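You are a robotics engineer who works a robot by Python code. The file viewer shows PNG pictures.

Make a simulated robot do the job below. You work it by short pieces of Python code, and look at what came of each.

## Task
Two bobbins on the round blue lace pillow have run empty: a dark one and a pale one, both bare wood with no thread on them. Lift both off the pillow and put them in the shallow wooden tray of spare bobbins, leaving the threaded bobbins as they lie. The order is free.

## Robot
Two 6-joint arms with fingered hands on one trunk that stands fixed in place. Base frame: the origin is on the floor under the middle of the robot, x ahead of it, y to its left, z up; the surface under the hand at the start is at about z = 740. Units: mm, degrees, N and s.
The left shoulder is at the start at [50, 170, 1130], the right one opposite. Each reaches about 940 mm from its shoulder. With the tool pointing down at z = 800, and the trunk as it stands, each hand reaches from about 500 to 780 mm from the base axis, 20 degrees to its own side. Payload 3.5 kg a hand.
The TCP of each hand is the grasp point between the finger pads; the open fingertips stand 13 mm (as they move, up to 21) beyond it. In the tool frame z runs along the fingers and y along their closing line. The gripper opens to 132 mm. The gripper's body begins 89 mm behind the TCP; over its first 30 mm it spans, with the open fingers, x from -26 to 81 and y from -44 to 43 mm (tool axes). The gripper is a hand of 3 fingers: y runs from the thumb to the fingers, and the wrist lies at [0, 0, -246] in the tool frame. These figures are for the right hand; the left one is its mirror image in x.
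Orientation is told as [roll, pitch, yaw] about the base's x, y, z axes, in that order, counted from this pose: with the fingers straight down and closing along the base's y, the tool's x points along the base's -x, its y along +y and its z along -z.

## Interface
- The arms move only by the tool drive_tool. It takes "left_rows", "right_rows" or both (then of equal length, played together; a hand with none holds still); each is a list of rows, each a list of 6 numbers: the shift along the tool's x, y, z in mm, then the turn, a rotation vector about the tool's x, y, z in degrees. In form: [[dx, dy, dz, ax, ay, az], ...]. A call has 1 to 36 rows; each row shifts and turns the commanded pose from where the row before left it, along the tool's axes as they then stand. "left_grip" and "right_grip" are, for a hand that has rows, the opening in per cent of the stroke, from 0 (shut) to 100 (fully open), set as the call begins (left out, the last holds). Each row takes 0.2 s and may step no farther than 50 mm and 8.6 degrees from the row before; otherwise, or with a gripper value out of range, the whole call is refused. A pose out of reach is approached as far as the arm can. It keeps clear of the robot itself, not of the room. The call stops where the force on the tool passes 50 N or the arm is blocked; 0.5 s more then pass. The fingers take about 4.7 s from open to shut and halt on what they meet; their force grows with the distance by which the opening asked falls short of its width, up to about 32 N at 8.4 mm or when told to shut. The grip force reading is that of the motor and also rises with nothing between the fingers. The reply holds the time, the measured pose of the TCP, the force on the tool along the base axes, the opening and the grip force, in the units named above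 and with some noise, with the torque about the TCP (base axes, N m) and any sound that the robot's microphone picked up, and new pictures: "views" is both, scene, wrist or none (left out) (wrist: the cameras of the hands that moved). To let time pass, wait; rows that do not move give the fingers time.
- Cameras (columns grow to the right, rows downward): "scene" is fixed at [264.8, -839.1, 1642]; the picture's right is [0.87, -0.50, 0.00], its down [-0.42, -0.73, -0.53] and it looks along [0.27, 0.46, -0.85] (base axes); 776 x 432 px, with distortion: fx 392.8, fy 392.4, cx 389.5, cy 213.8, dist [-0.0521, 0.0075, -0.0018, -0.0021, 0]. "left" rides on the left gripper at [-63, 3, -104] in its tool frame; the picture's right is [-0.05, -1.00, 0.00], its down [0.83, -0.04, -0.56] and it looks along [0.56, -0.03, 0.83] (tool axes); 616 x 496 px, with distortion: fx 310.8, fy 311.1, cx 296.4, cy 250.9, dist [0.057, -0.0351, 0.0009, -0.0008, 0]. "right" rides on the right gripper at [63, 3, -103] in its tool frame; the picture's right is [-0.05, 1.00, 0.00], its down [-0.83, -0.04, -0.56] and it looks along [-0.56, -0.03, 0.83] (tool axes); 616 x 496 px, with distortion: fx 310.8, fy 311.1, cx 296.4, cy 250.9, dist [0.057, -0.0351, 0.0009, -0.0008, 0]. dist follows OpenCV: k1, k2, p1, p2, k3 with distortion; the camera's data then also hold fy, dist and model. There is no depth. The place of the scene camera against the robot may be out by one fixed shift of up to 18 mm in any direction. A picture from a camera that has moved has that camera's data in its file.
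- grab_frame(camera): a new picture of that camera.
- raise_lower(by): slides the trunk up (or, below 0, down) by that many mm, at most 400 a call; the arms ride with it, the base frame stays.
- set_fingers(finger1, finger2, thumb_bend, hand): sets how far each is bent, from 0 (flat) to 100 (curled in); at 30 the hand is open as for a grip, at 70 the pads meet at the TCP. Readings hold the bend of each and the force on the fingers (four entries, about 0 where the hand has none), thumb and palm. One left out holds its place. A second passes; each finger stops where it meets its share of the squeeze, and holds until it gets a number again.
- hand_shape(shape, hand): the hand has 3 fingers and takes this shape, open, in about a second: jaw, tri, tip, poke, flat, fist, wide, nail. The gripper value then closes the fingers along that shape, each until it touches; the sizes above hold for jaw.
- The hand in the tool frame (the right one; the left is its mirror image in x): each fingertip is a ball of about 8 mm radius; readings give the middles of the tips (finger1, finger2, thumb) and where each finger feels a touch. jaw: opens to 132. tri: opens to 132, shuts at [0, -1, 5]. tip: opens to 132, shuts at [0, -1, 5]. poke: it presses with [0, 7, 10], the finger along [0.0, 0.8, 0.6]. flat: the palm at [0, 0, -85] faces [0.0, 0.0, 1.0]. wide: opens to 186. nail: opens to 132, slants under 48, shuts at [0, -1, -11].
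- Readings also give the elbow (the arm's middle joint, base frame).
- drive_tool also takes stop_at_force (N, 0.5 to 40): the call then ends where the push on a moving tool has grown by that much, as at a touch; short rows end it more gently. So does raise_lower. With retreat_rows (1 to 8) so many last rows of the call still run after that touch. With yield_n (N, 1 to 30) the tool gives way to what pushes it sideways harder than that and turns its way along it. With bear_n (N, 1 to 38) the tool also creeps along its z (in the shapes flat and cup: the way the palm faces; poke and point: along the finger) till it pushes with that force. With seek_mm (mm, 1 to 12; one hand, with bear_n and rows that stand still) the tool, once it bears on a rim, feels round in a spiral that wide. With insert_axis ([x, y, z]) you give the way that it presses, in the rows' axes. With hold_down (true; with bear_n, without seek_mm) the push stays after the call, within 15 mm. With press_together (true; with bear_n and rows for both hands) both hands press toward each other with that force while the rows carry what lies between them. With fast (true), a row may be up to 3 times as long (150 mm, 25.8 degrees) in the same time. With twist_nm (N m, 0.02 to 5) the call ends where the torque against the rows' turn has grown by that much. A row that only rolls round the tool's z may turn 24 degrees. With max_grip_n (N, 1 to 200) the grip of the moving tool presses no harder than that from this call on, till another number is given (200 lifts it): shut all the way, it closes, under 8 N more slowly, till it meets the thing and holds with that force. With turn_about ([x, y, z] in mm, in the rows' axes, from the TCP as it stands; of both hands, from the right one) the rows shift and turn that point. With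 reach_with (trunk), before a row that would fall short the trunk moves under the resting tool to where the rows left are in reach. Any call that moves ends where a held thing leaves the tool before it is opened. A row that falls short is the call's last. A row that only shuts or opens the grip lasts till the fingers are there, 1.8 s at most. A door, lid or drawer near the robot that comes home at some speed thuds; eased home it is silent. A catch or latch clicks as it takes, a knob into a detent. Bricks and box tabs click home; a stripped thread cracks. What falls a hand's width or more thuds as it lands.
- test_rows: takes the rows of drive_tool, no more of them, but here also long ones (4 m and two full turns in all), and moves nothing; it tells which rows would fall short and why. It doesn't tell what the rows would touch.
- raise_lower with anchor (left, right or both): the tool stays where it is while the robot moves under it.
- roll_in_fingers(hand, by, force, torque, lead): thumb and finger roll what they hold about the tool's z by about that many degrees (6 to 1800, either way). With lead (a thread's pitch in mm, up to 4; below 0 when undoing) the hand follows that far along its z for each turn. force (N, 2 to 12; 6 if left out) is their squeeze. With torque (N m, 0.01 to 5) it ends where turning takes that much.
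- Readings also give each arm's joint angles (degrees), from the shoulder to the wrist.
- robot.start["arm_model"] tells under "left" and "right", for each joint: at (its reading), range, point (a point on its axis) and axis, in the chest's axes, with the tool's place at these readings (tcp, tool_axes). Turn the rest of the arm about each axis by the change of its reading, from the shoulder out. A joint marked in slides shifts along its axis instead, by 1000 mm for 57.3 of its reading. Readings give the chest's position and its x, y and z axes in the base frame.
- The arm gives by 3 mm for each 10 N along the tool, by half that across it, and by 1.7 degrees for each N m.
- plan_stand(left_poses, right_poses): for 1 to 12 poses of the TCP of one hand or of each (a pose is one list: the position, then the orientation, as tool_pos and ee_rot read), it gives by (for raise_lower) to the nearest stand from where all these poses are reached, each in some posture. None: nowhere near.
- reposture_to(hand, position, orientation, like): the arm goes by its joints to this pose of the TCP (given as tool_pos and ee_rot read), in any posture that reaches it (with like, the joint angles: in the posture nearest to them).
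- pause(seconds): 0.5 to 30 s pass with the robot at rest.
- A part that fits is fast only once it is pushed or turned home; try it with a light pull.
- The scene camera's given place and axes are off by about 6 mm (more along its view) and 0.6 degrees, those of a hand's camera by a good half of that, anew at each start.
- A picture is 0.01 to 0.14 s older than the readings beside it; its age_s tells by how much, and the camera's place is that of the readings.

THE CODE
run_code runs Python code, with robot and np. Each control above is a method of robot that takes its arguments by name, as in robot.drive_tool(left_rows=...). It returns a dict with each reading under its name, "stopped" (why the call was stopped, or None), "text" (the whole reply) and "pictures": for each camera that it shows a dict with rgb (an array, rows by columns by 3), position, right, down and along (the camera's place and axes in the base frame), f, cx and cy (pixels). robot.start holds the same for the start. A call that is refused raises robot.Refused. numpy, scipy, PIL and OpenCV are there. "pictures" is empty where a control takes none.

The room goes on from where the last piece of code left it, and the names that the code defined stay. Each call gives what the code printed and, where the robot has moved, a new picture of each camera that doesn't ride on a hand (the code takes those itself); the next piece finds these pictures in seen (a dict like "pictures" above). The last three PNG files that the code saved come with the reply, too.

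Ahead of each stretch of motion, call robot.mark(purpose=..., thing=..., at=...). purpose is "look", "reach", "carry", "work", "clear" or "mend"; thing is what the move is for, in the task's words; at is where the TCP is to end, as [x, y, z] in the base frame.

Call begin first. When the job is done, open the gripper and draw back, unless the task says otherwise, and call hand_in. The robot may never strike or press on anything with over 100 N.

Request:
begin()

```text
The code runs in /workdir/runs/start0.
time_s: 0.0
left_tool_pos: [669.2, -31.1, 994.9]
left_ee_rot: [0.0, -0.1, 0.1]
left_ft_force: [-0.1, -0.1, 0.3]
left_moment: [0.01, 0.0, -0.02]
left_finger_gap: 131.9
left_gripper_force: 0.1
left_shape: jaw
left_bend: [30.0, 30.0, 30.0]
left_finger forces: [0.0, 0.0, 0.0, 0.0, 0.1, 0.0]
left_fingertips: [[-11.6, 73.6, 5.8], [11.8, 74.1, 4.5], [0.2, -75.7, 4.6]]
left_joint angles: [-18.1, 99.8, 0.0, 13.8, 0.0, -99.8, 108.1]
left_elbow: [577.7, -0.7, 1226.0]
right_tool_pos: [400.3, -542.6, 1025.9]
right_ee_rot: [0.0, 0.0, 0.0]
right_ft_force: [-0.2, 0.0, 1.0]
right_moment: [-0.03, 0.03, -0.01]
right_finger_gap: 132.1
right_gripper_force: 0.2
right_shape: jaw
right_bend: [30.0, 30.0, 30.0]
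right_finger forces: [0.1, 0.0, 0.1, 0.1, 0.0, 0.0]
right_fingertips: [[12.3, 74.1, 5.3], [-12.0, 73.9, 5.6], [-0.1, -74.5, 3.5]]
right_joint angles: [46.8, 105.7, 0.0, 6.3, 0.0, -105.7, -136.8]
right_elbow: [329.6, -471.8, 1248.3]
trunk travel left (down, up): [-615.0, 95.0]
chest position: [2.4, -1.2, 1130.3]
chest axes: [[1.0, 0.0002, -0.0009], [-0.0002, 1.0, 0.0007], [0.0009, -0.0007, 1.0]]
at 0 s; pictures: scene
```

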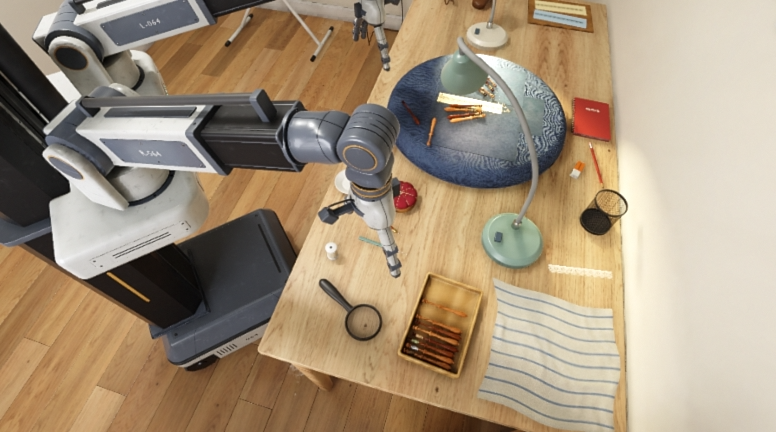

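```python
from PIL import Image
import cv2
print(robot.start.keys())
pics={}
for c in ['scene','left','right']:
    r=robot.grab_frame(camera=c)
    p=r['pictures'][c]; pics[c]=p
    print(c,{k:v for k,v in p.items() if k!='rgb'})
im=Image.fromarray(pics['scene']['rgb'])
im.crop((360,20,640,230)).resize((1400,1050),Image.LANCZOS).save('a.png')
Image.fromarray(pics['left']['rgb']).resize((1232,992),Image.LANCZOS).save('b.png')
Image.fromarray(pics['right']['rgb']).resize((1232,992),Image.LANCZOS).save('c.png')
print(robot.start['arm_model'])
```

```text
dict_keys(['stopped', 'text', 'time_s', 'left_tool_pos', 'left_ee_rot', 'left_ft_force', 'left_moment', 'left_finger_gap', 'left_gripper_force', 'left_shape', 'left_bend', 'left_finger forces', 'left_fingertips', 'left_joint angles', 'left_elbow', 'right_tool_pos', 'right_ee_rot', 'right_ft_force', 'right_moment', 'right_finger_gap', 'right_gripper_force', 'right_shape', 'right_bend', 'right_finger forces', 'right_fingertips', 'right_joint angles', 'right_elbow', 'trunk travel left (down, up)', 'chest position', 'chest axes', 'pictures', 'arm_model'])
scene {'position': array([ 264.8, -839.1, 1642. ]), 'right': array([ 0.8661, -0.4999,  0.    ]), 'down': array([-0.4238, -0.7344, -0.5301]), 'along': array([ 0.265 ,  0.4592, -0.8479]), 'f': 392.8, 'cx': 389.5, 'cy': 213.8, 'fy': 392.4, 'dist': array([-0.0521,  0.0075, -0.0018, -0.0021,  0.    ]), 'model': 'radial', 'age_s': 0.032}
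left {'position': array([ 733.4,  -30. , 1096.9]), 'right': array([ 0.0511, -0.9987, -0.0018]), 'down': array([-0.8308, -0.0435,  0.5549]), 'along': array([-0.5542, -0.0268, -0.832 ]), 'f': 310.8, 'cx': 296.4, 'cy': 250.9, 'fy': 311.1, 'dist': array([ 0.057 , -0.0351,  0.0009, -0.0008,  0.    ]), 'model': 'radial', 'age_s': 0.041}
right {'position': array([ 337.5, -540.3, 1129.3]), 'right': array([0.0509, 0.9987, 0.0015]), 'down': array([ 0.8309, -0.0432,  0.5547]), 'along': array([ 0.554, -0.027, -0.832]), 'f': 310.8, 'cx': 296.4, 'cy': 250.9, 'fy': 311.1, 'dist': array([ 0.057 , -0.0351,  0.0009, -0.0008,  0.    ]), 'model': 'radial', 'age_s': 0.043}
{'left': {'at': [-18.05, 99.79, 0.0, 13.78, -0.01, -99.78, 108.06], 'range': [[-107.0, 107.0], [38.0, 138.0], [0.0, 0.0], [0.0, 16.0], [-164.0, 164.0], [-115.0, 115.0], [-172.0, 172.0]], 'point': [[49.1, 170.7, -129.3], [49.0, 170.8, 0.7], [330.0, 79.2, 52.0], [574.0, -0.3, 96.6], [574.0, -0.3, 96.6], [667.7, -30.8, 113.7], [667.7, -30.8, 48.7]], 'axis': [[-0.0009, 0.0007, 1.0], [-0.3099, -0.9508, 0.0004], [0.0, 0.0, 0.0], [0.9368, -0.3053, 0.1711], [-0.9368, 0.3053, -0.1711], [-0.3099, -0.9508, 0.0002], [-0.0011, 0.0006, 1.0]], 'slides': [False, False, False, True, False, False, False], 'tcp': [667.9, -30.9, -132.7], 'tool_axes': [[-1.0, -0.0002, -0.0011], [-0.0002, 1.0, -0.0006], [0.0011, -0.0006, -1.0]]}, 'right': {'at': [46.82, 105.71, 0.0, 6.3, 0.0, -105.7, -136.82], 'range': [[-107.0, 107.0], [38.0, 138.0], [0.0, 0.0], [0.0, 16.0], [-164.0, 164.0], [-115.0, 115.0], [-172.0, 172.0]], 'point': [[49.1, -169.3, -129.1], [49.0, -169.2, 0.9], [246.6, -379.7, 82.5], [332.2, -470.9, 117.8], [332.2, -470.9, 117.8], [398.0, -541.1, 145.0], [398.1, -541.1, 80.0]], 'axis': [[0.0009, -0.0007, -1.0], [-0.7292, -0.6843, -0.0002], [0.0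, 0.0, 0.0], [0.6585, -0.7017, 0.2718], [0.6585, -0.7017, 0.2718], [-0.7292, -0.6843, -0.0001], [0.0009, -0.0008, -1.0]], 'slides': [False, False, False, True, False, False, False], 'tcp': [398.2, -541.3, -101.4], 'tool_axes': [[-1.0, -0.0001, -0.0009], [-0.0001, 1.0, -0.0008], [0.0009, -0.0008, -1.0]]}}
at 0 s; pictures: a.png, b.png, c.png
```

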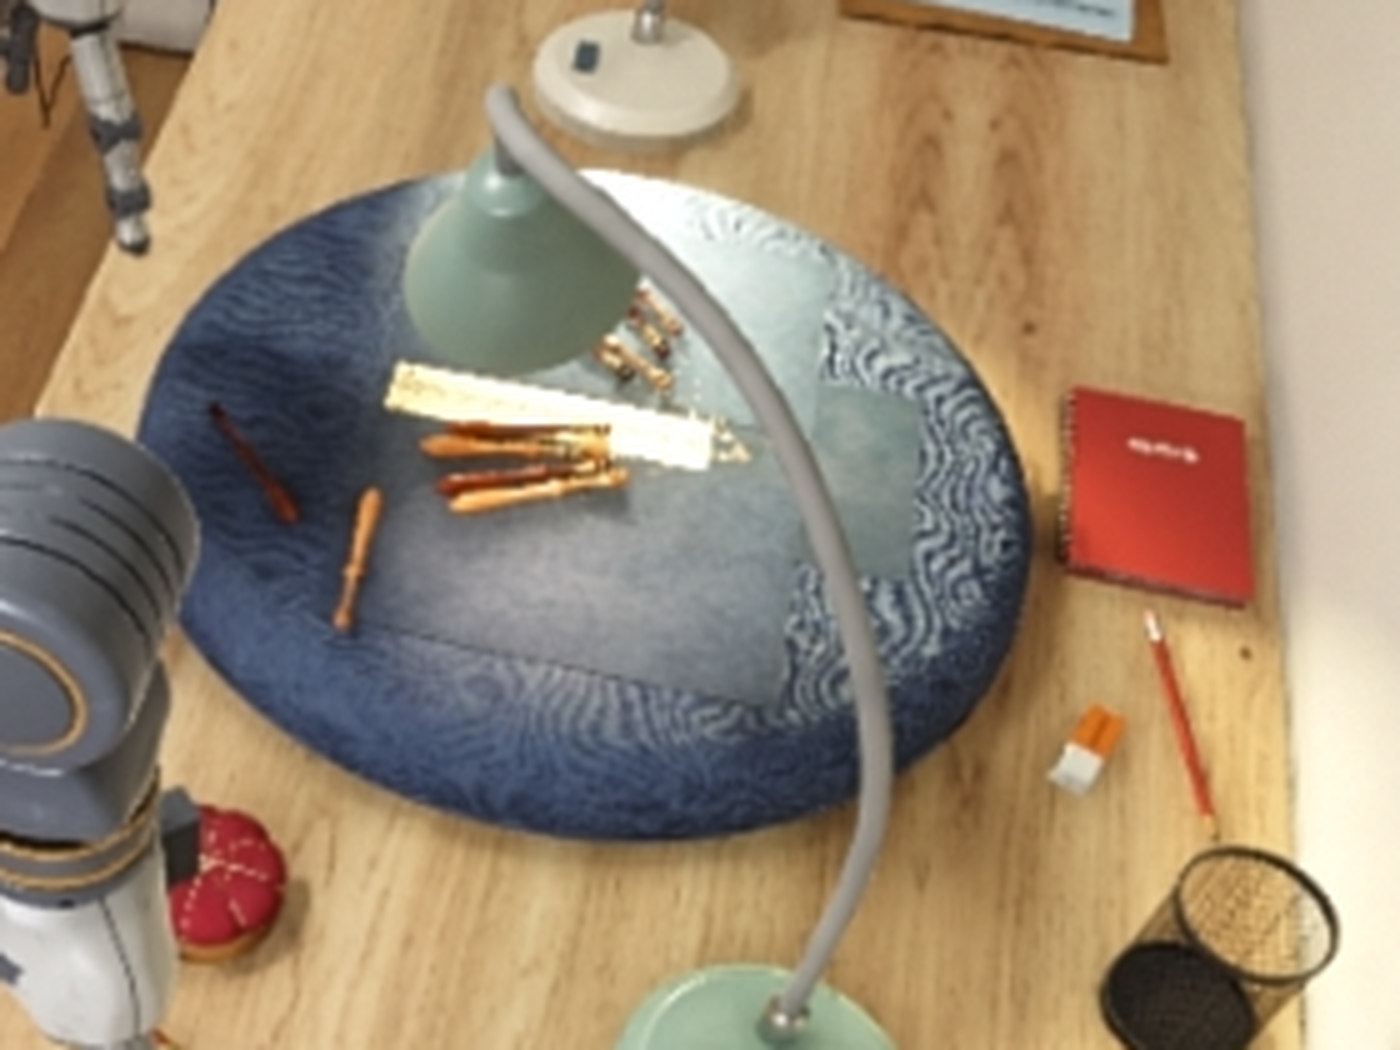

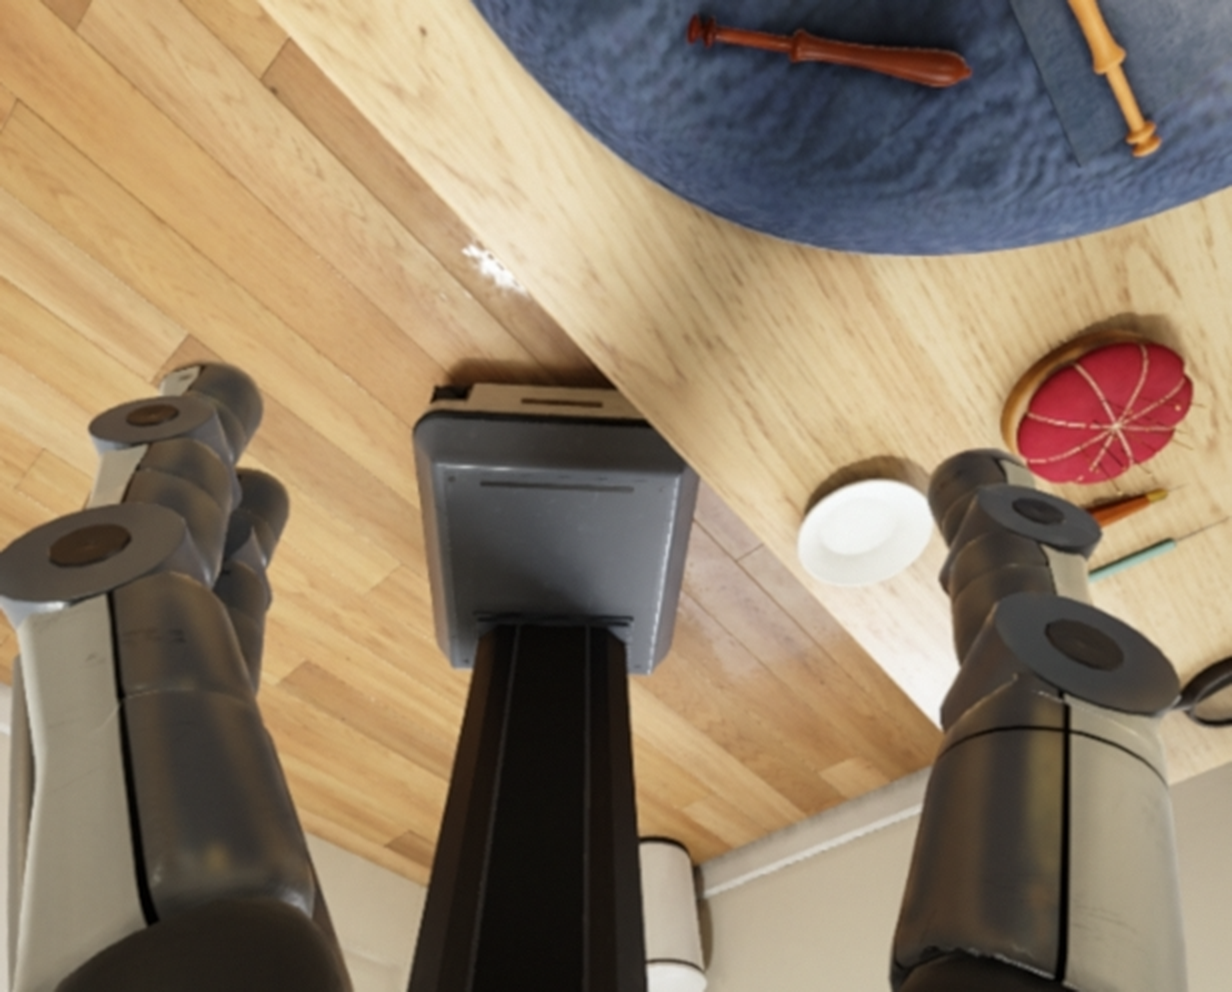

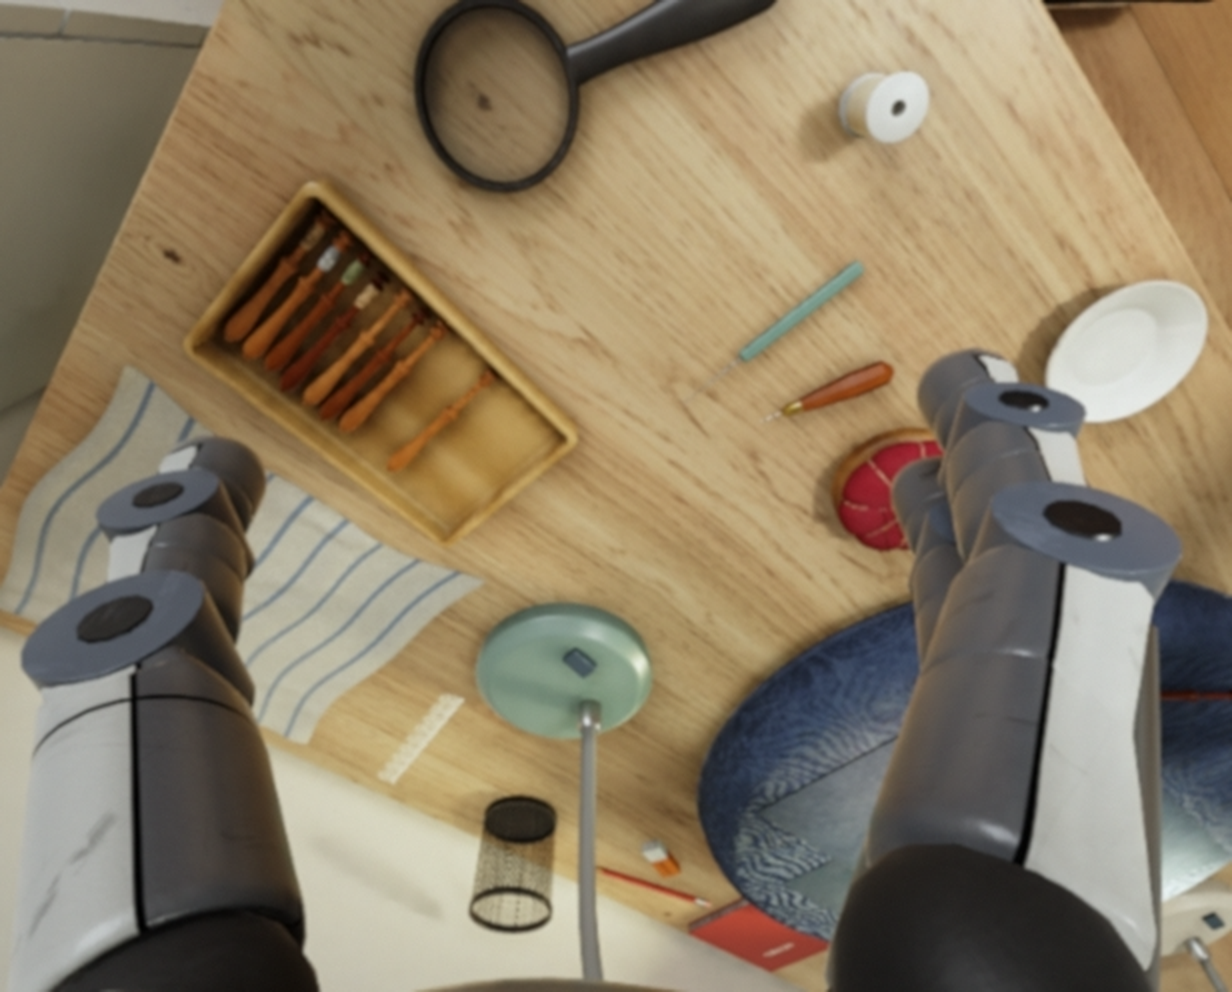

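```python
def ray(p,uv):
    K=np.array([[p['f'],0,p['cx']],[0,p['fy'],p['cy']],[0,0,1]])
    n=cv2.undistortPoints(np.array([[uv]],float),K,np.array(p['dist'])).ravel()
    d=n[0]*p['right']+n[1]*p['down']+p['along']
    return np.array(p['position'],float),d/np.linalg.norm(d)
def onz(p,uv,z):
    o,d=ray(p,uv); return o+d*(z-o[2])/d[2]
def tri(*obs):
    A=np.zeros((3,3));b=np.zeros(3);rs=[]
    for p,uv in obs:
        o,d=ray(p,uv);M=np.eye(3)-np.outer(d,d);A+=M;b+=M@o;rs.append((o,M))
    x=np.linalg.solve(A,b)
    return x.round(1),[round(float(np.linalg.norm(M@(x-o))),1) for o,M in rs]
def proj(p,X):
    X=np.atleast_2d(np.array(X,float))-p['position']
    c=np.stack([X@p['right'],X@p['down'],X@p['along']],1)
    K=np.array([[p['f'],0,p['cx']],[0,p['fy'],p['cy']],[0,0,1]])
    return cv2.projectPoints(c,np.zeros(3),np.zeros(3),K,np.array(p['dist']))[0].reshape(-1,2)
from PIL import ImageDraw
def zoom(p,box,s,name,step=10,gamma=1.0,pts=None):
    x0,y0,x1,y1=box
    a=p['rgb'] if isinstance(p,dict) else p
    a=(255*(a/255.)**gamma).astype(np.uint8)
    im=Image.fromarray(a).crop(box).resize(((x1-x0)*s,(y1-y0)*s),Image.BICUBIC)
    d=ImageDraw.Draw(im)
    for x in range((x0//step+1)*step,x1,step):
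        X=(x-x0+.5)*s; d.line([(X,0),(X,8)],fill='red'); d.text((X+2,8),str(x),fill='red')
        for y in range((y0//step+1)*step,y1,step):
            Y=(y-y0+.5)*s; d.ellipse([X-1,Y-1,X+1,Y+1],fill=(0,255,0))
    for y in range((y0//step+1)*step,y1,step):
        Y=(y-y0+.5)*s; d.line([(0,Y),(8,Y)],fill='red'); d.text((10,Y-5),str(y),fill='red')
    if pts is not None:
        for u,v in pts:
            X=(u-x0+.5)*s;Y=(v-y0+.5)*s; d.ellipse([X-4,Y-4,X+4,Y+4],outline=(255,0,255),width=2)
    im.save(name)
def avg(c,n=6):
    ps=[robot.grab_frame(camera=c)['pictures'][c] for i in range(n)]
    p=dict(ps[-1]); p['rgb']=np.mean([q['rgb'] for q in ps],0).astype(np.uint8)
    for k in ['position','right','down','along']: p[k]=np.mean([q[k] for q in ps],0)
    return p
S0=avg('scene');L0=avg('left');R0=avg('right')
zoom(S0,(385,80,505,160),11,'a.png')
zoom(L0,(330,0,616,110),5,'b.png')
zoom(S0,(385,260,495,390),9,'c.png')
```

```text
at 0 s; pictures: a.png, b.png, c.png
```

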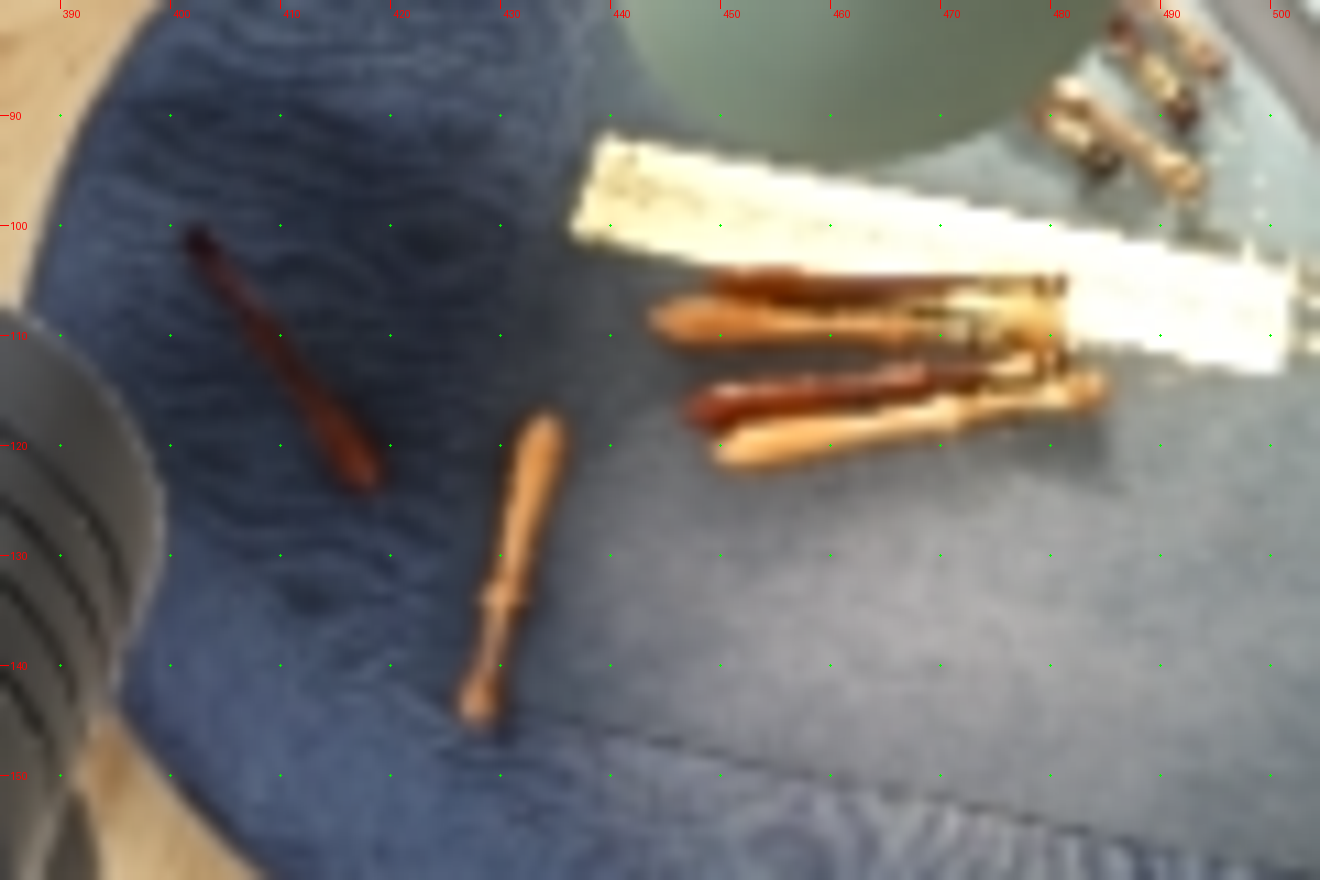

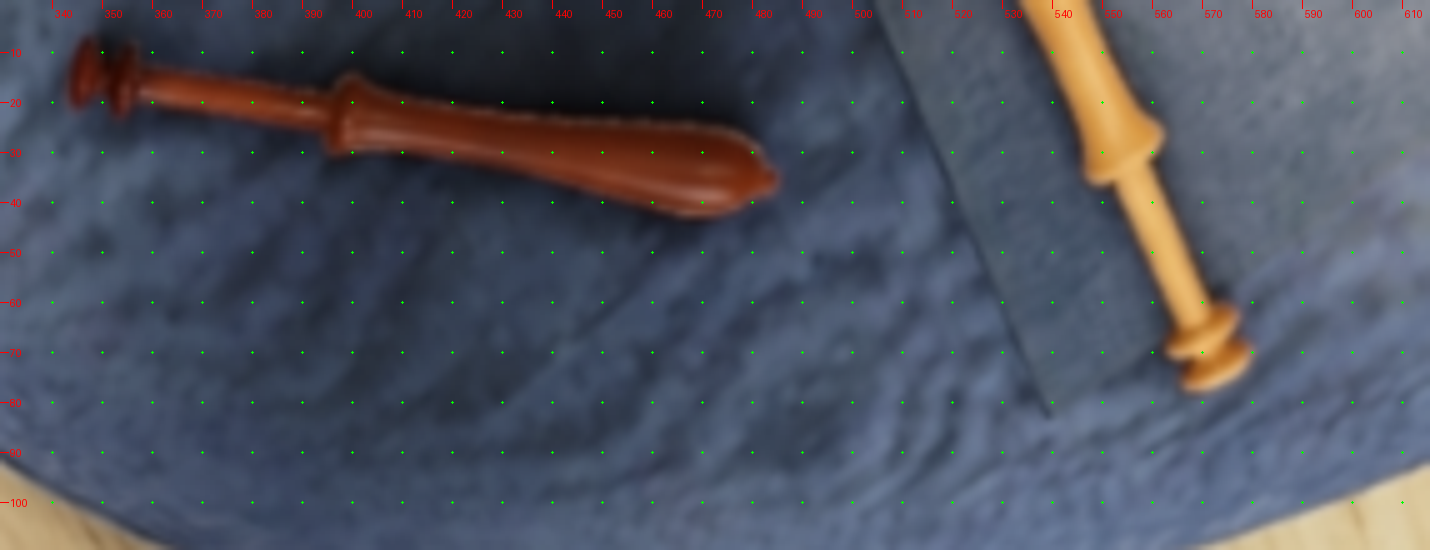

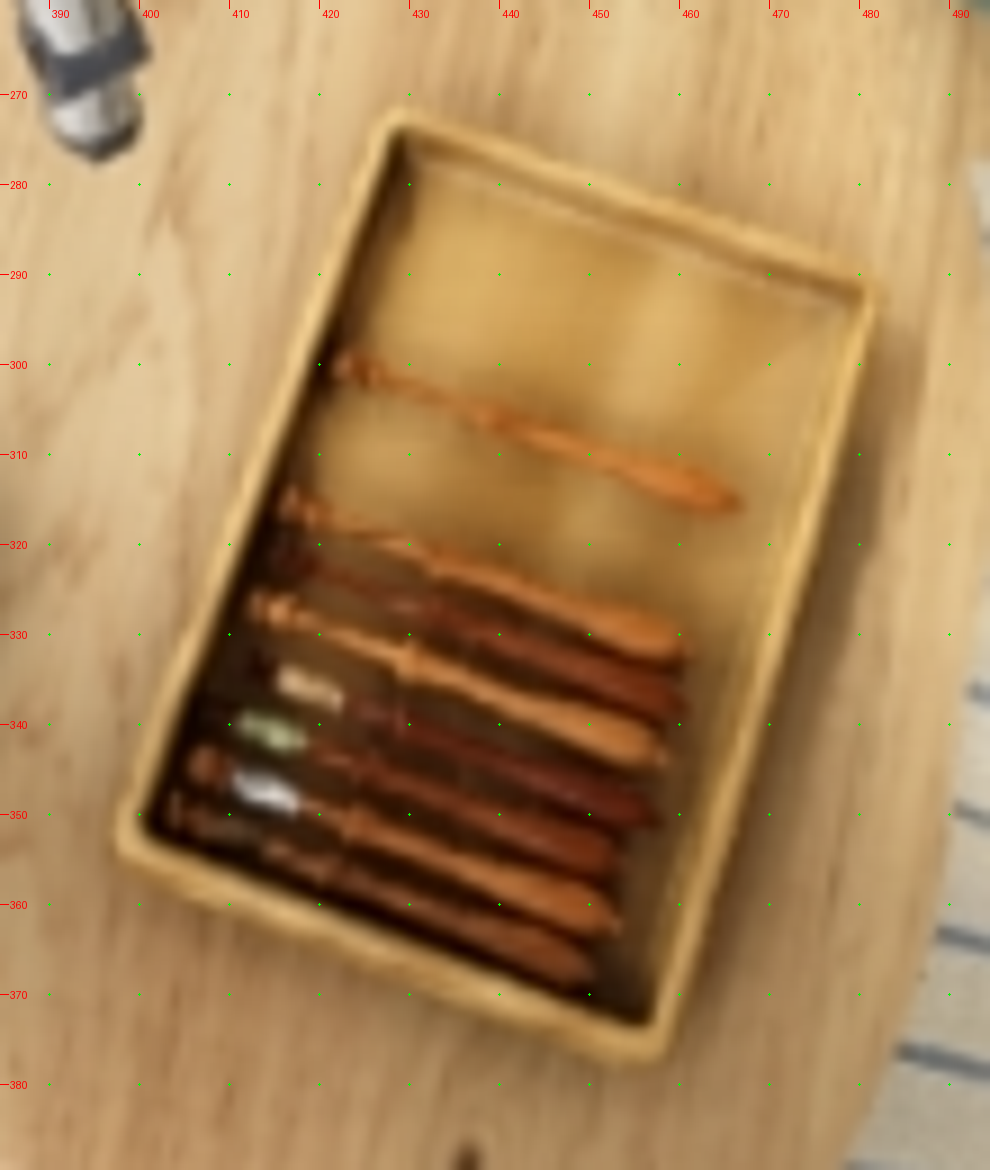

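```python
print('dark head',tri((S0,(402.3,101.2)),(L0,(345.5,14))))
print('dark tip',tri((S0,(418.5,124)),(L0,(484.5,35.5))))
print('dark collar',tri((S0,(408.3,109.8)),(L0,(398.5,22.5))))
print('pale head',tri((S0,(427.8,144.5)),(L0,(573,73.5))))
print('pale collar',tri((S0,(430.2,134)),(L0,(554.5,30))))
print('pincushion',tri((S0,(403.5,193.5)),(L0,(558.5,213.5))))
print('tray')
for s,r in [((428.5,272.5),(287,219)),((481.3,291.7),(223.5,271)),((457.5,376.5),(93.5,173)),((398.5,353.5),(155,92))]:
    print(tri((S0,s),(R0,r)))
print('spool',tri((S0,(331,247)),(R0,(449,53.5))))
print('lamp switch',tri((S0,(498.5,237)),(R0,(289.5,331))))
print('lamp stem',tri((S0,(517.5,222)),(R0,(295,356))))
print('knot',tri((S0,(436.5,389)),(R0,(85.5,127.5))))
zoom(R0,(80,80,300,290),5,'a.png')
zoom(R0,(330,280,616,496),5,'b.png')
zoom(S0,(300,0,640,290),4,'c.png',step=20)
```

```text
dark head (array([752.9, -64.7, 820. ]), [3.2, 3.2])
dark tip (array([ 745.6, -167.9,  817.3]), [3.2, 3.2])
dark collar (array([ 750.2, -103.5,  817.9]), [3.4, 3.4])
pale head (array([ 726. , -246.9,  816.2]), [3.7, 3.7])
pale collar (array([ 752.6, -218. ,  817.5]), [3.8, 3.8])
pincushion (array([ 593. , -332.3,  779.7]), [6.5, 6.5])
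tray
(array([ 531.7, -559.8,  768.4]), [4.4, 4.4])
(array([ 616.9, -661.1,  760.1]), [3.2, 3.2])
(array([ 459.2, -788. ,  763. ]), [1.9, 1.9])
(array([ 375.2, -685.2,  772.6]), [1.0, 1.0])
spool (array([ 349.5, -441.9,  889.4]), [0.5, 0.5])
lamp switch (array([ 738.8, -569.1,  771.3]), [3.6, 3.6])
lamp stem (array([ 808.6, -561.3,  769.5]), [6.6, 6.6])
knot (array([ 410.4, -785.1,  748. ]), [1.1, 1.1])
at 0 s; pictures: a.png, b.png, c.png
```

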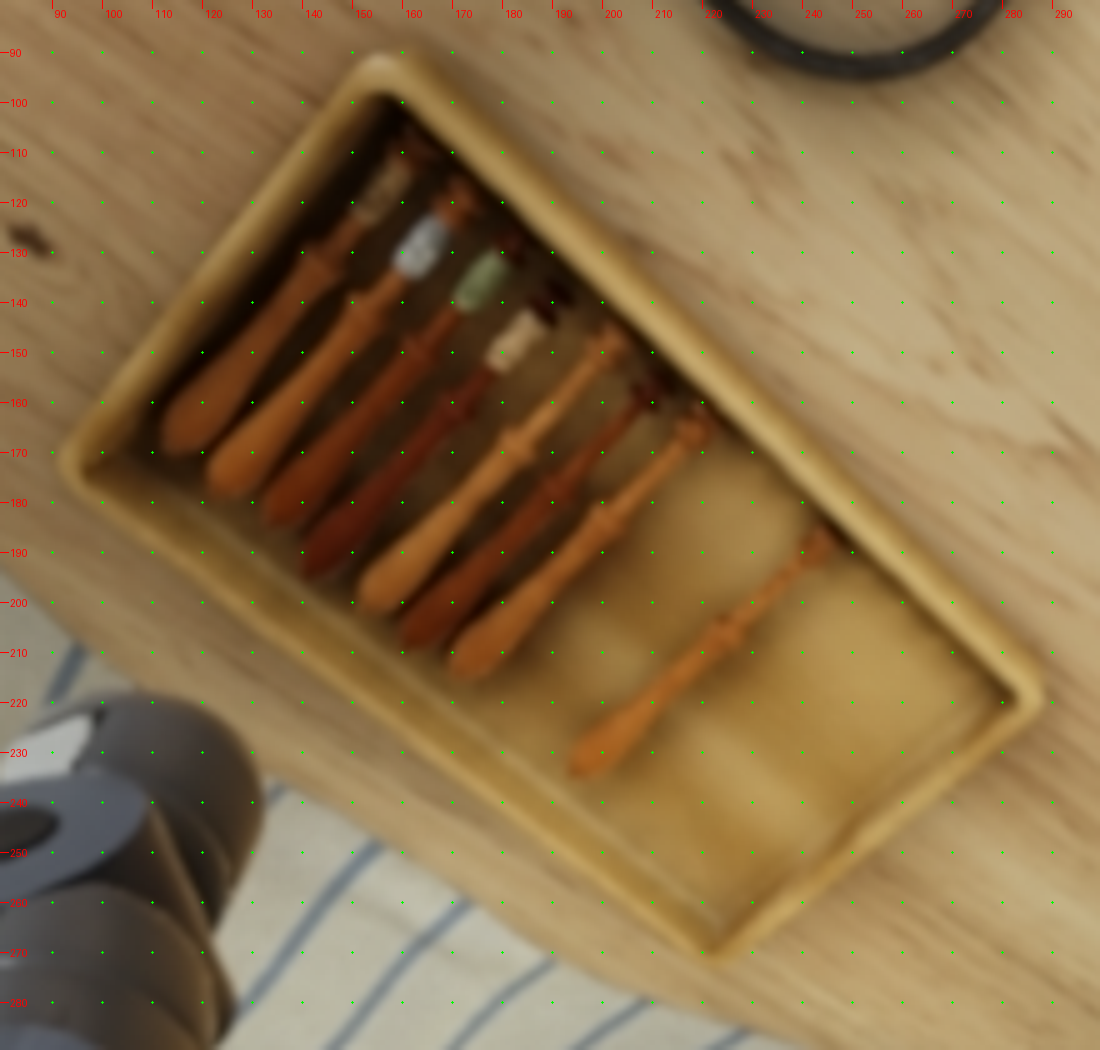

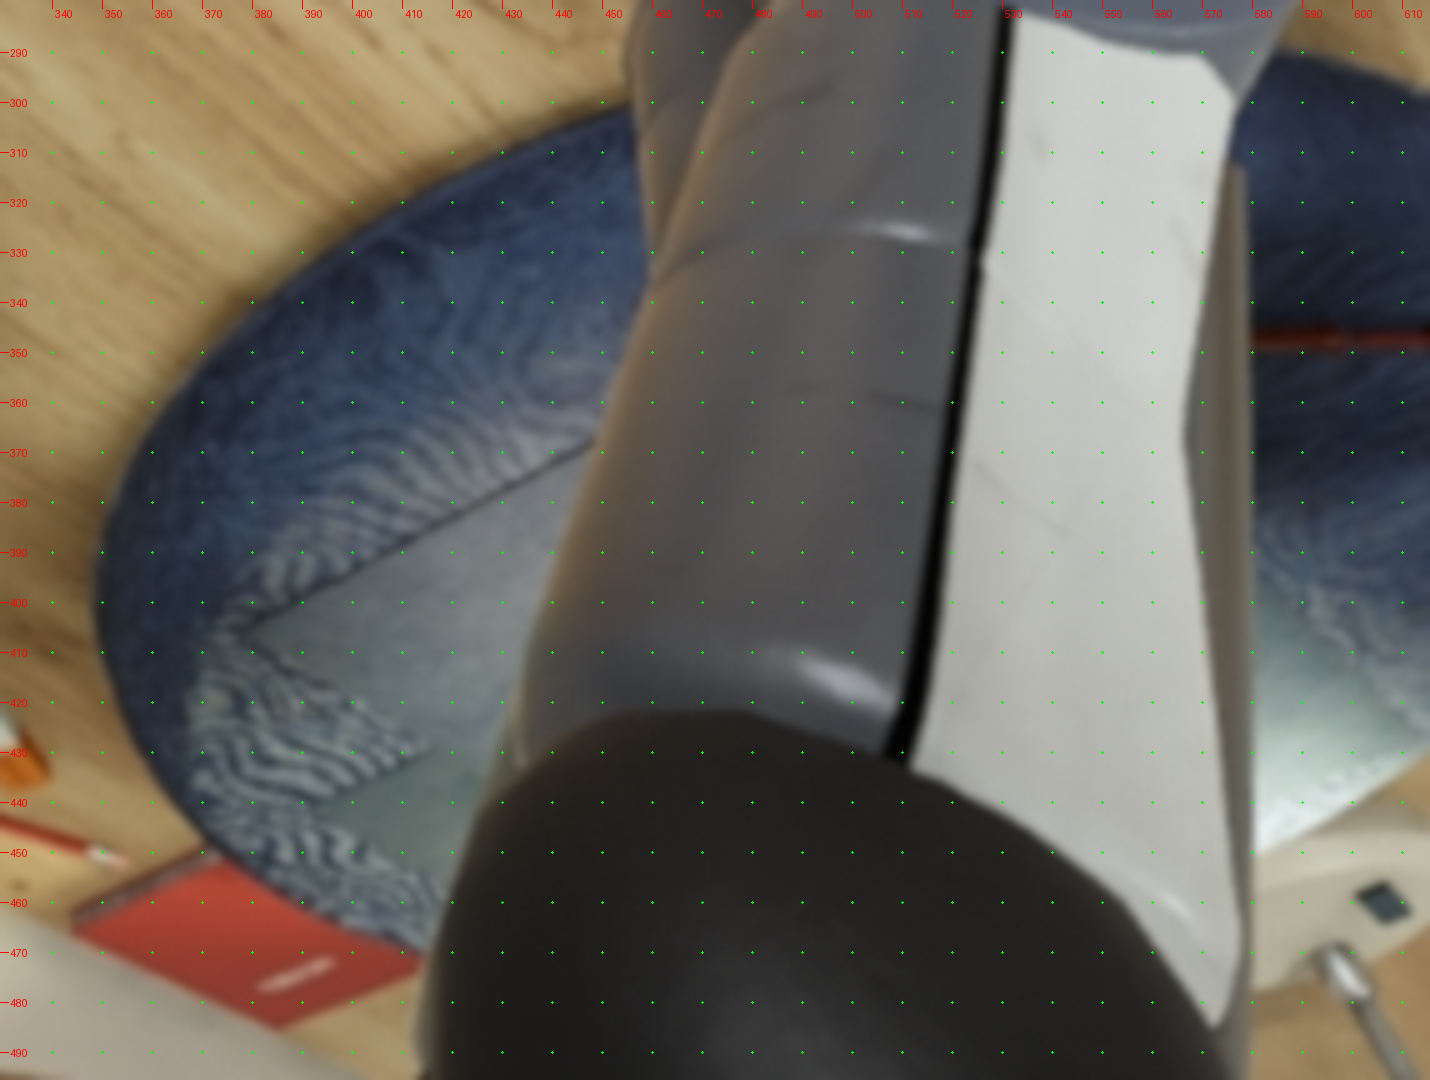

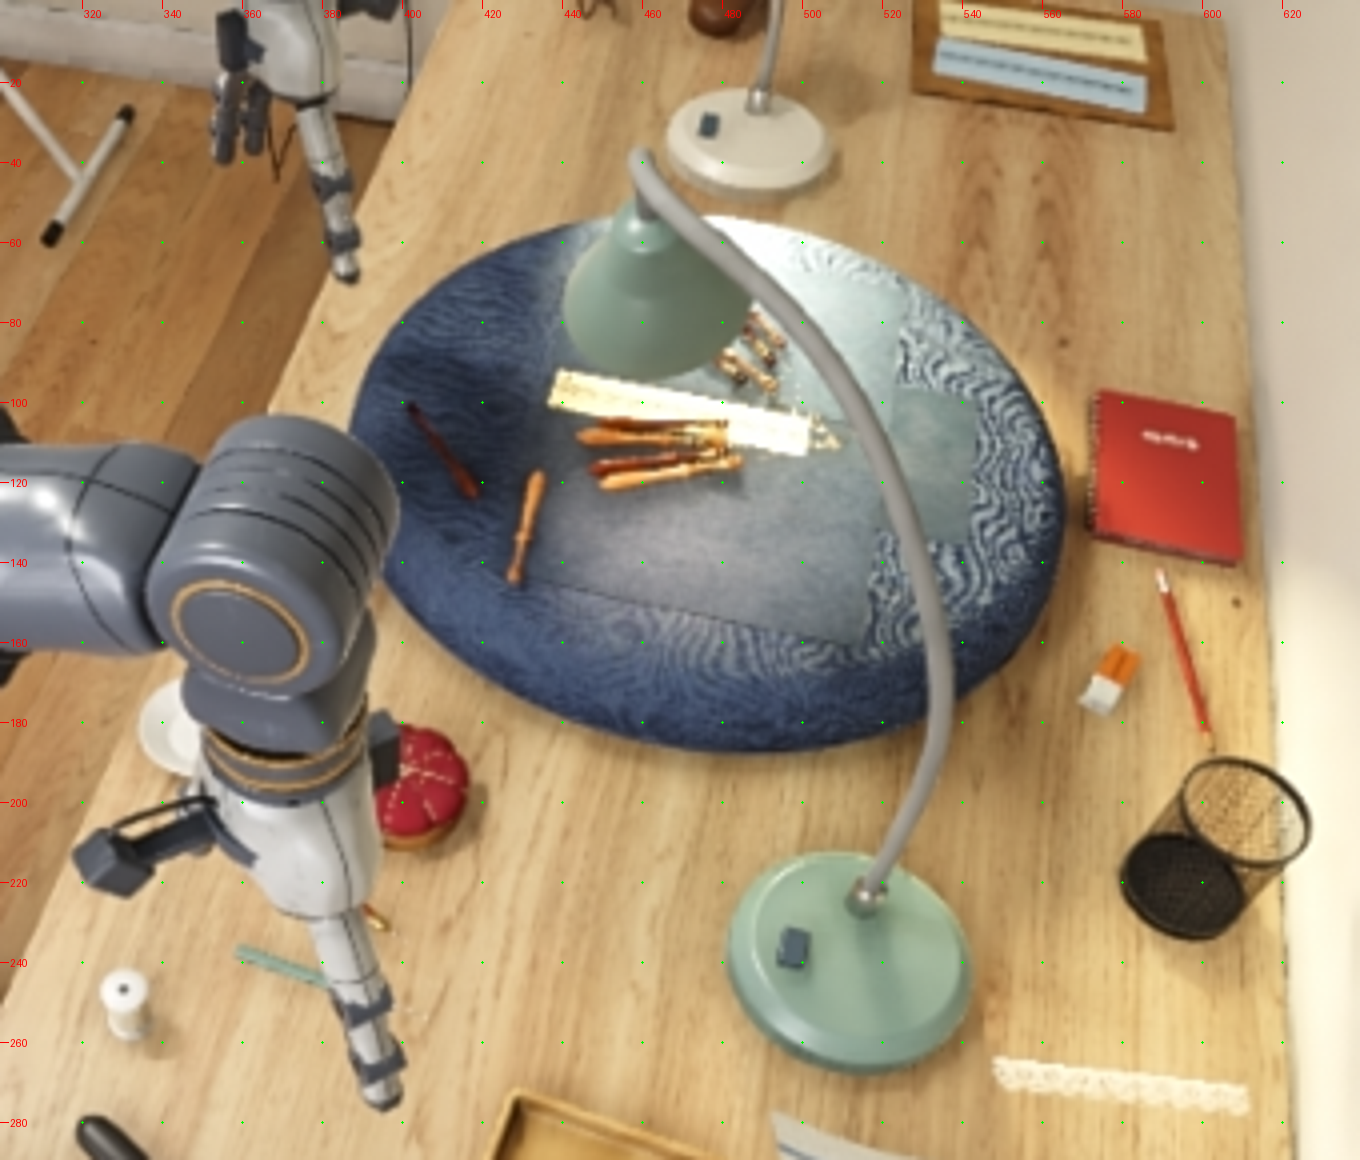

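```python
zoom(S0,(430,25,550,135),10,'a.png')
zoom(S0,(470,130,560,275),8,'b.png')
zoom(R0,(230,290,350,496),5,'c.png')
for z in (1000,1050,1100,1150,1200): print(z,onz(S0,(464.5,76),z).round(),onz(S0,(459.5,39),z).round())
print('white lamp',tri((S0,(489.5,25)),(R0,(598,474))),tri((S0,(476.5,31)),(R0,(606.5,460))))
neckS=[(517.5,222),(524,210),(531.5,195),(534.5,180),(534,165),(531,148),(526,130),(518,110)]
vs=np.arange(350,496,1.); us=np.interp(vs,[356,380,420,450,480,490],[295,294,293.5,294,296.5,298])
for s in neckS:
    res=[(tri((S0,s),(R0,(u,v))),v) for u,v in zip(us,vs)]
    print(s,min(res,key=lambda t:t[0][1][0]))
```

```text
1000 [ 830. -234. 1000.] [ 910. -102. 1000.]
1050 [ 786. -281. 1050.] [ 860. -160. 1050.]
1100 [ 742. -328. 1100.] [ 809. -217. 1100.]
1150 [ 698. -375. 1150.] [ 759. -274. 1150.]
1200 [ 654. -422. 1200.] [ 709. -332. 1200.]
white lamp (array([1278.9,  168.4,  783.2]), [4.1, 4.1]) (array([1219.4,  167.4,  776.4]), [2.8, 2.8])
(517.5, 222) ((array([ 793.1, -566.1,  801.8]), [0.2, 0.2]), np.float64(369.0))
(524, 210) ((array([ 791.1, -567. ,  861.2]), [0.1, 0.1]), np.float64(403.0))
(531.5, 195) ((array([ 790.4, -566.3,  923.3]), [0.1, 0.1]), np.float64(448.0))
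(534.5, 180) ((array([ 782. , -560.5,  977.6]), [0.2, 0.2]), np.float64(495.0))
(534, 165) ((array([ 792.5, -548.3,  984.1]), [15.9, 15.9]), np.float64(495.0))
(531, 148) ((array([ 792.4, -534.9,  997.6]), [34.2, 34.2]), np.float64(495.0))
(526, 130) ((array([ 781.4, -522.2, 1017.6]), [53.4, 53.4]), np.float64(495.0))
(518, 110) ((array([ 756.3, -510.3, 1045.6]), [74.1, 74.1]), np.float64(495.0))
at 0 s; pictures: a.png, b.png, c.png
```

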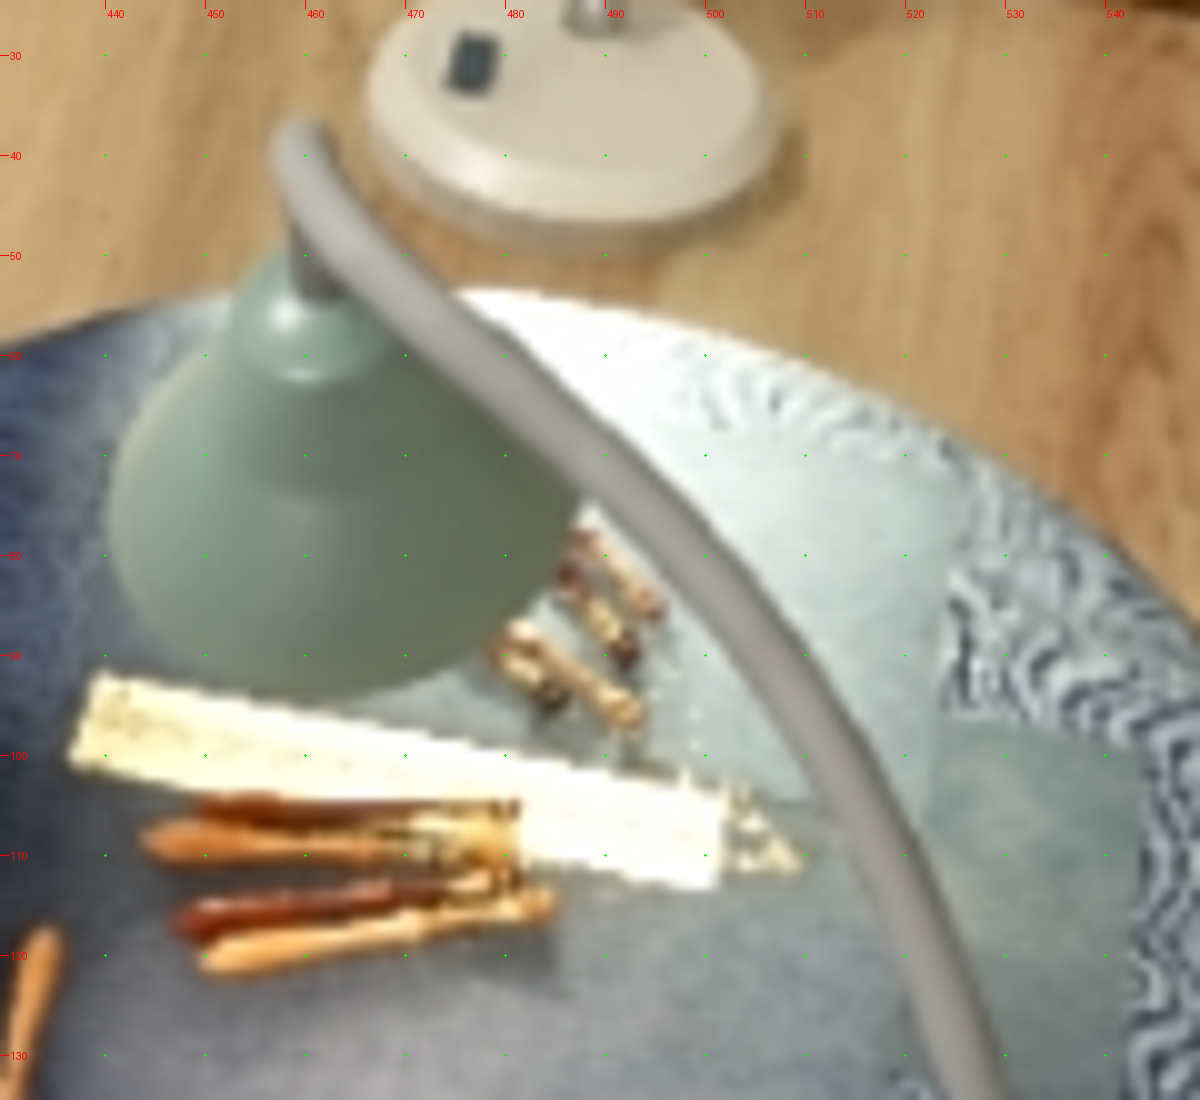

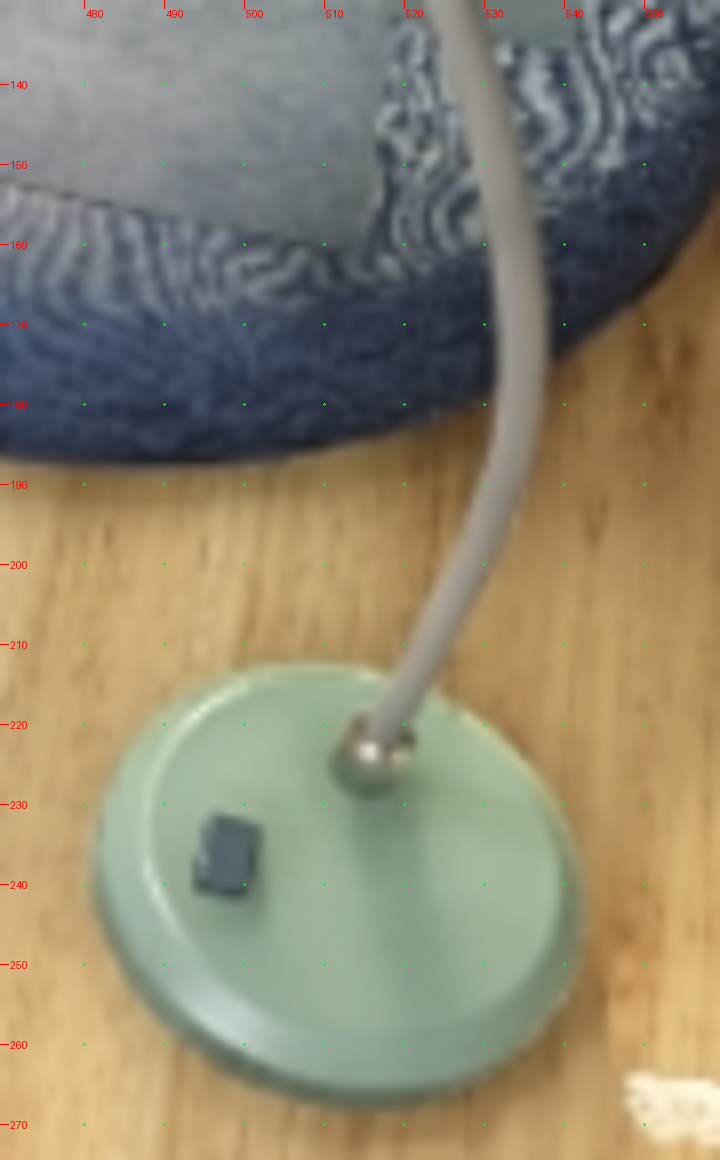

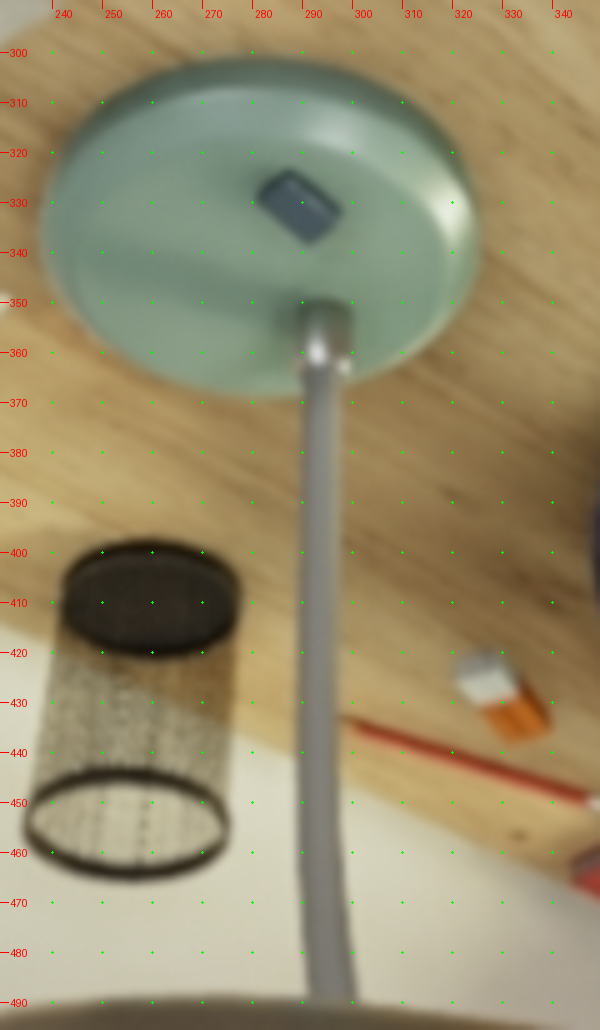

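```python
from scipy.spatial.transform import Rotation as Rot, Slerp
from scipy.interpolate import CubicSpline, PchipInterpolator
RB=np.diag([-1.,1,-1])
def Rrpy(e): return Rot.from_euler('xyz',e,degrees=True).as_matrix()@RB
def rpy(R): return Rot.from_matrix(R@RB).as_euler('xyz',degrees=True)
last=robot.grab_frame(camera='scene')
def pose(h,n=4):
    rs=[robot.grab_frame(camera=h) for i in range(n)]
    if h+'_tool_pos' not in rs[0]: rs=[last if h+'_tool_pos' in last else robot.start]
    return np.mean([r[h+'_tool_pos'] for r in rs],0),Rot.from_matrix([Rrpy(r[h+'_ee_rot']) for r in rs]).mean().as_matrix()
def torows(P,Rs):
    rows=[]
    for i in range(1,len(P)):
        d=Rs[i-1].T@(P[i]-P[i-1]); a=Rot.from_matrix(Rs[i-1].T@Rs[i]).as_rotvec(degrees=True)
        rows.append([float(x) for x in np.r_[d,a]])
    return rows
def ease(n,a=0.25):
    t=(np.arange(n)+.5)/n; v=np.minimum(1,np.minimum(t,1-t)/a); return np.r_[0,np.cumsum(v)/v.sum()].clip(0,1)
def path(wps,n,a=0.25):
    P=np.array([w[0] for w in wps],float); R=Rot.from_matrix([w[1] for w in wps])
    seg=[max(np.linalg.norm(P[i+1]-P[i]),5*np.degrees((R[i].inv()*R[i+1]).magnitude()),1e-3) for i in range(len(P)-1)]
    s=np.r_[0,np.cumsum(seg)];s/=s[-1]
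    u=ease(n,a)
    return PchipInterpolator(s,P)(u),Slerp(s,R)(u).as_matrix()
def show(r,h='right'):
    print('stopped',r['stopped'],'t',r['time_s'])
    for k in ['tool_pos','ee_rot','ft_force','finger_gap','gripper_force','finger forces','fingertips','joint angles']: print(' ',k,r.get(h+'_'+k))
print(last.keys())
pr=pose('right');pl=pose('left')
P,Rs=path([pr,([590,-230,1010],Rrpy([0,-25,-25]))],12)
rr=torows(P,Rs)
Pl,Rl=path([pl,([640,160,995],Rrpy([0,0,17]))],9)
lr=torows(Pl,Rl)+[[0]*6]*3
print(Rs[-1][:,2],np.abs(rr).max(0))
print(robot.test_rows(left_rows=lr,right_rows=rr)['text'])
for ps in ([748,-128,815,0,0,-94],[748,-128,815,-3,0,-94],[765,-204,815,0,-7,47],[560,-630,760,0,0,-50]):
    print(ps,Rrpy(ps[3:])[:,2].round(2),robot.plan_stand(right_poses=[ps])['text'])
```

```text
dict_keys(['stopped', 'text', 'taken', 'pictures'])
[ 0.38302222 -0.1786062  -0.90630779] [18.38136324 39.58827172  3.82871318  0.60595525  2.73328751  2.73328751]
every row is in reach
left fingertips at the last pose, as now bent (base frame): [[630.0, 234.0, 991.0], [607.0, 227.0, 991.0], [662.0, 88.0, 992.0]]
right fingertips at the last pose, as now bent (base frame): [[612.0, -159.0, 1002.0], [632.0, -168.0, 1012.0], [559.0, -298.0, 1008.0]]
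[748, -128, 815, 0, 0, -94] [ 0.  0. -1.] by: None
[748, -128, 815, -3, 0, -94] [-0.05  0.   -1.  ] by: None
[765, -204, 815, 0, -7, 47] [ 0.08  0.09 -0.99] by: None
[560, -630, 760, 0, 0, -50] [ 0.  0. -1.] by: None
at 0 s; pictures: scene
```

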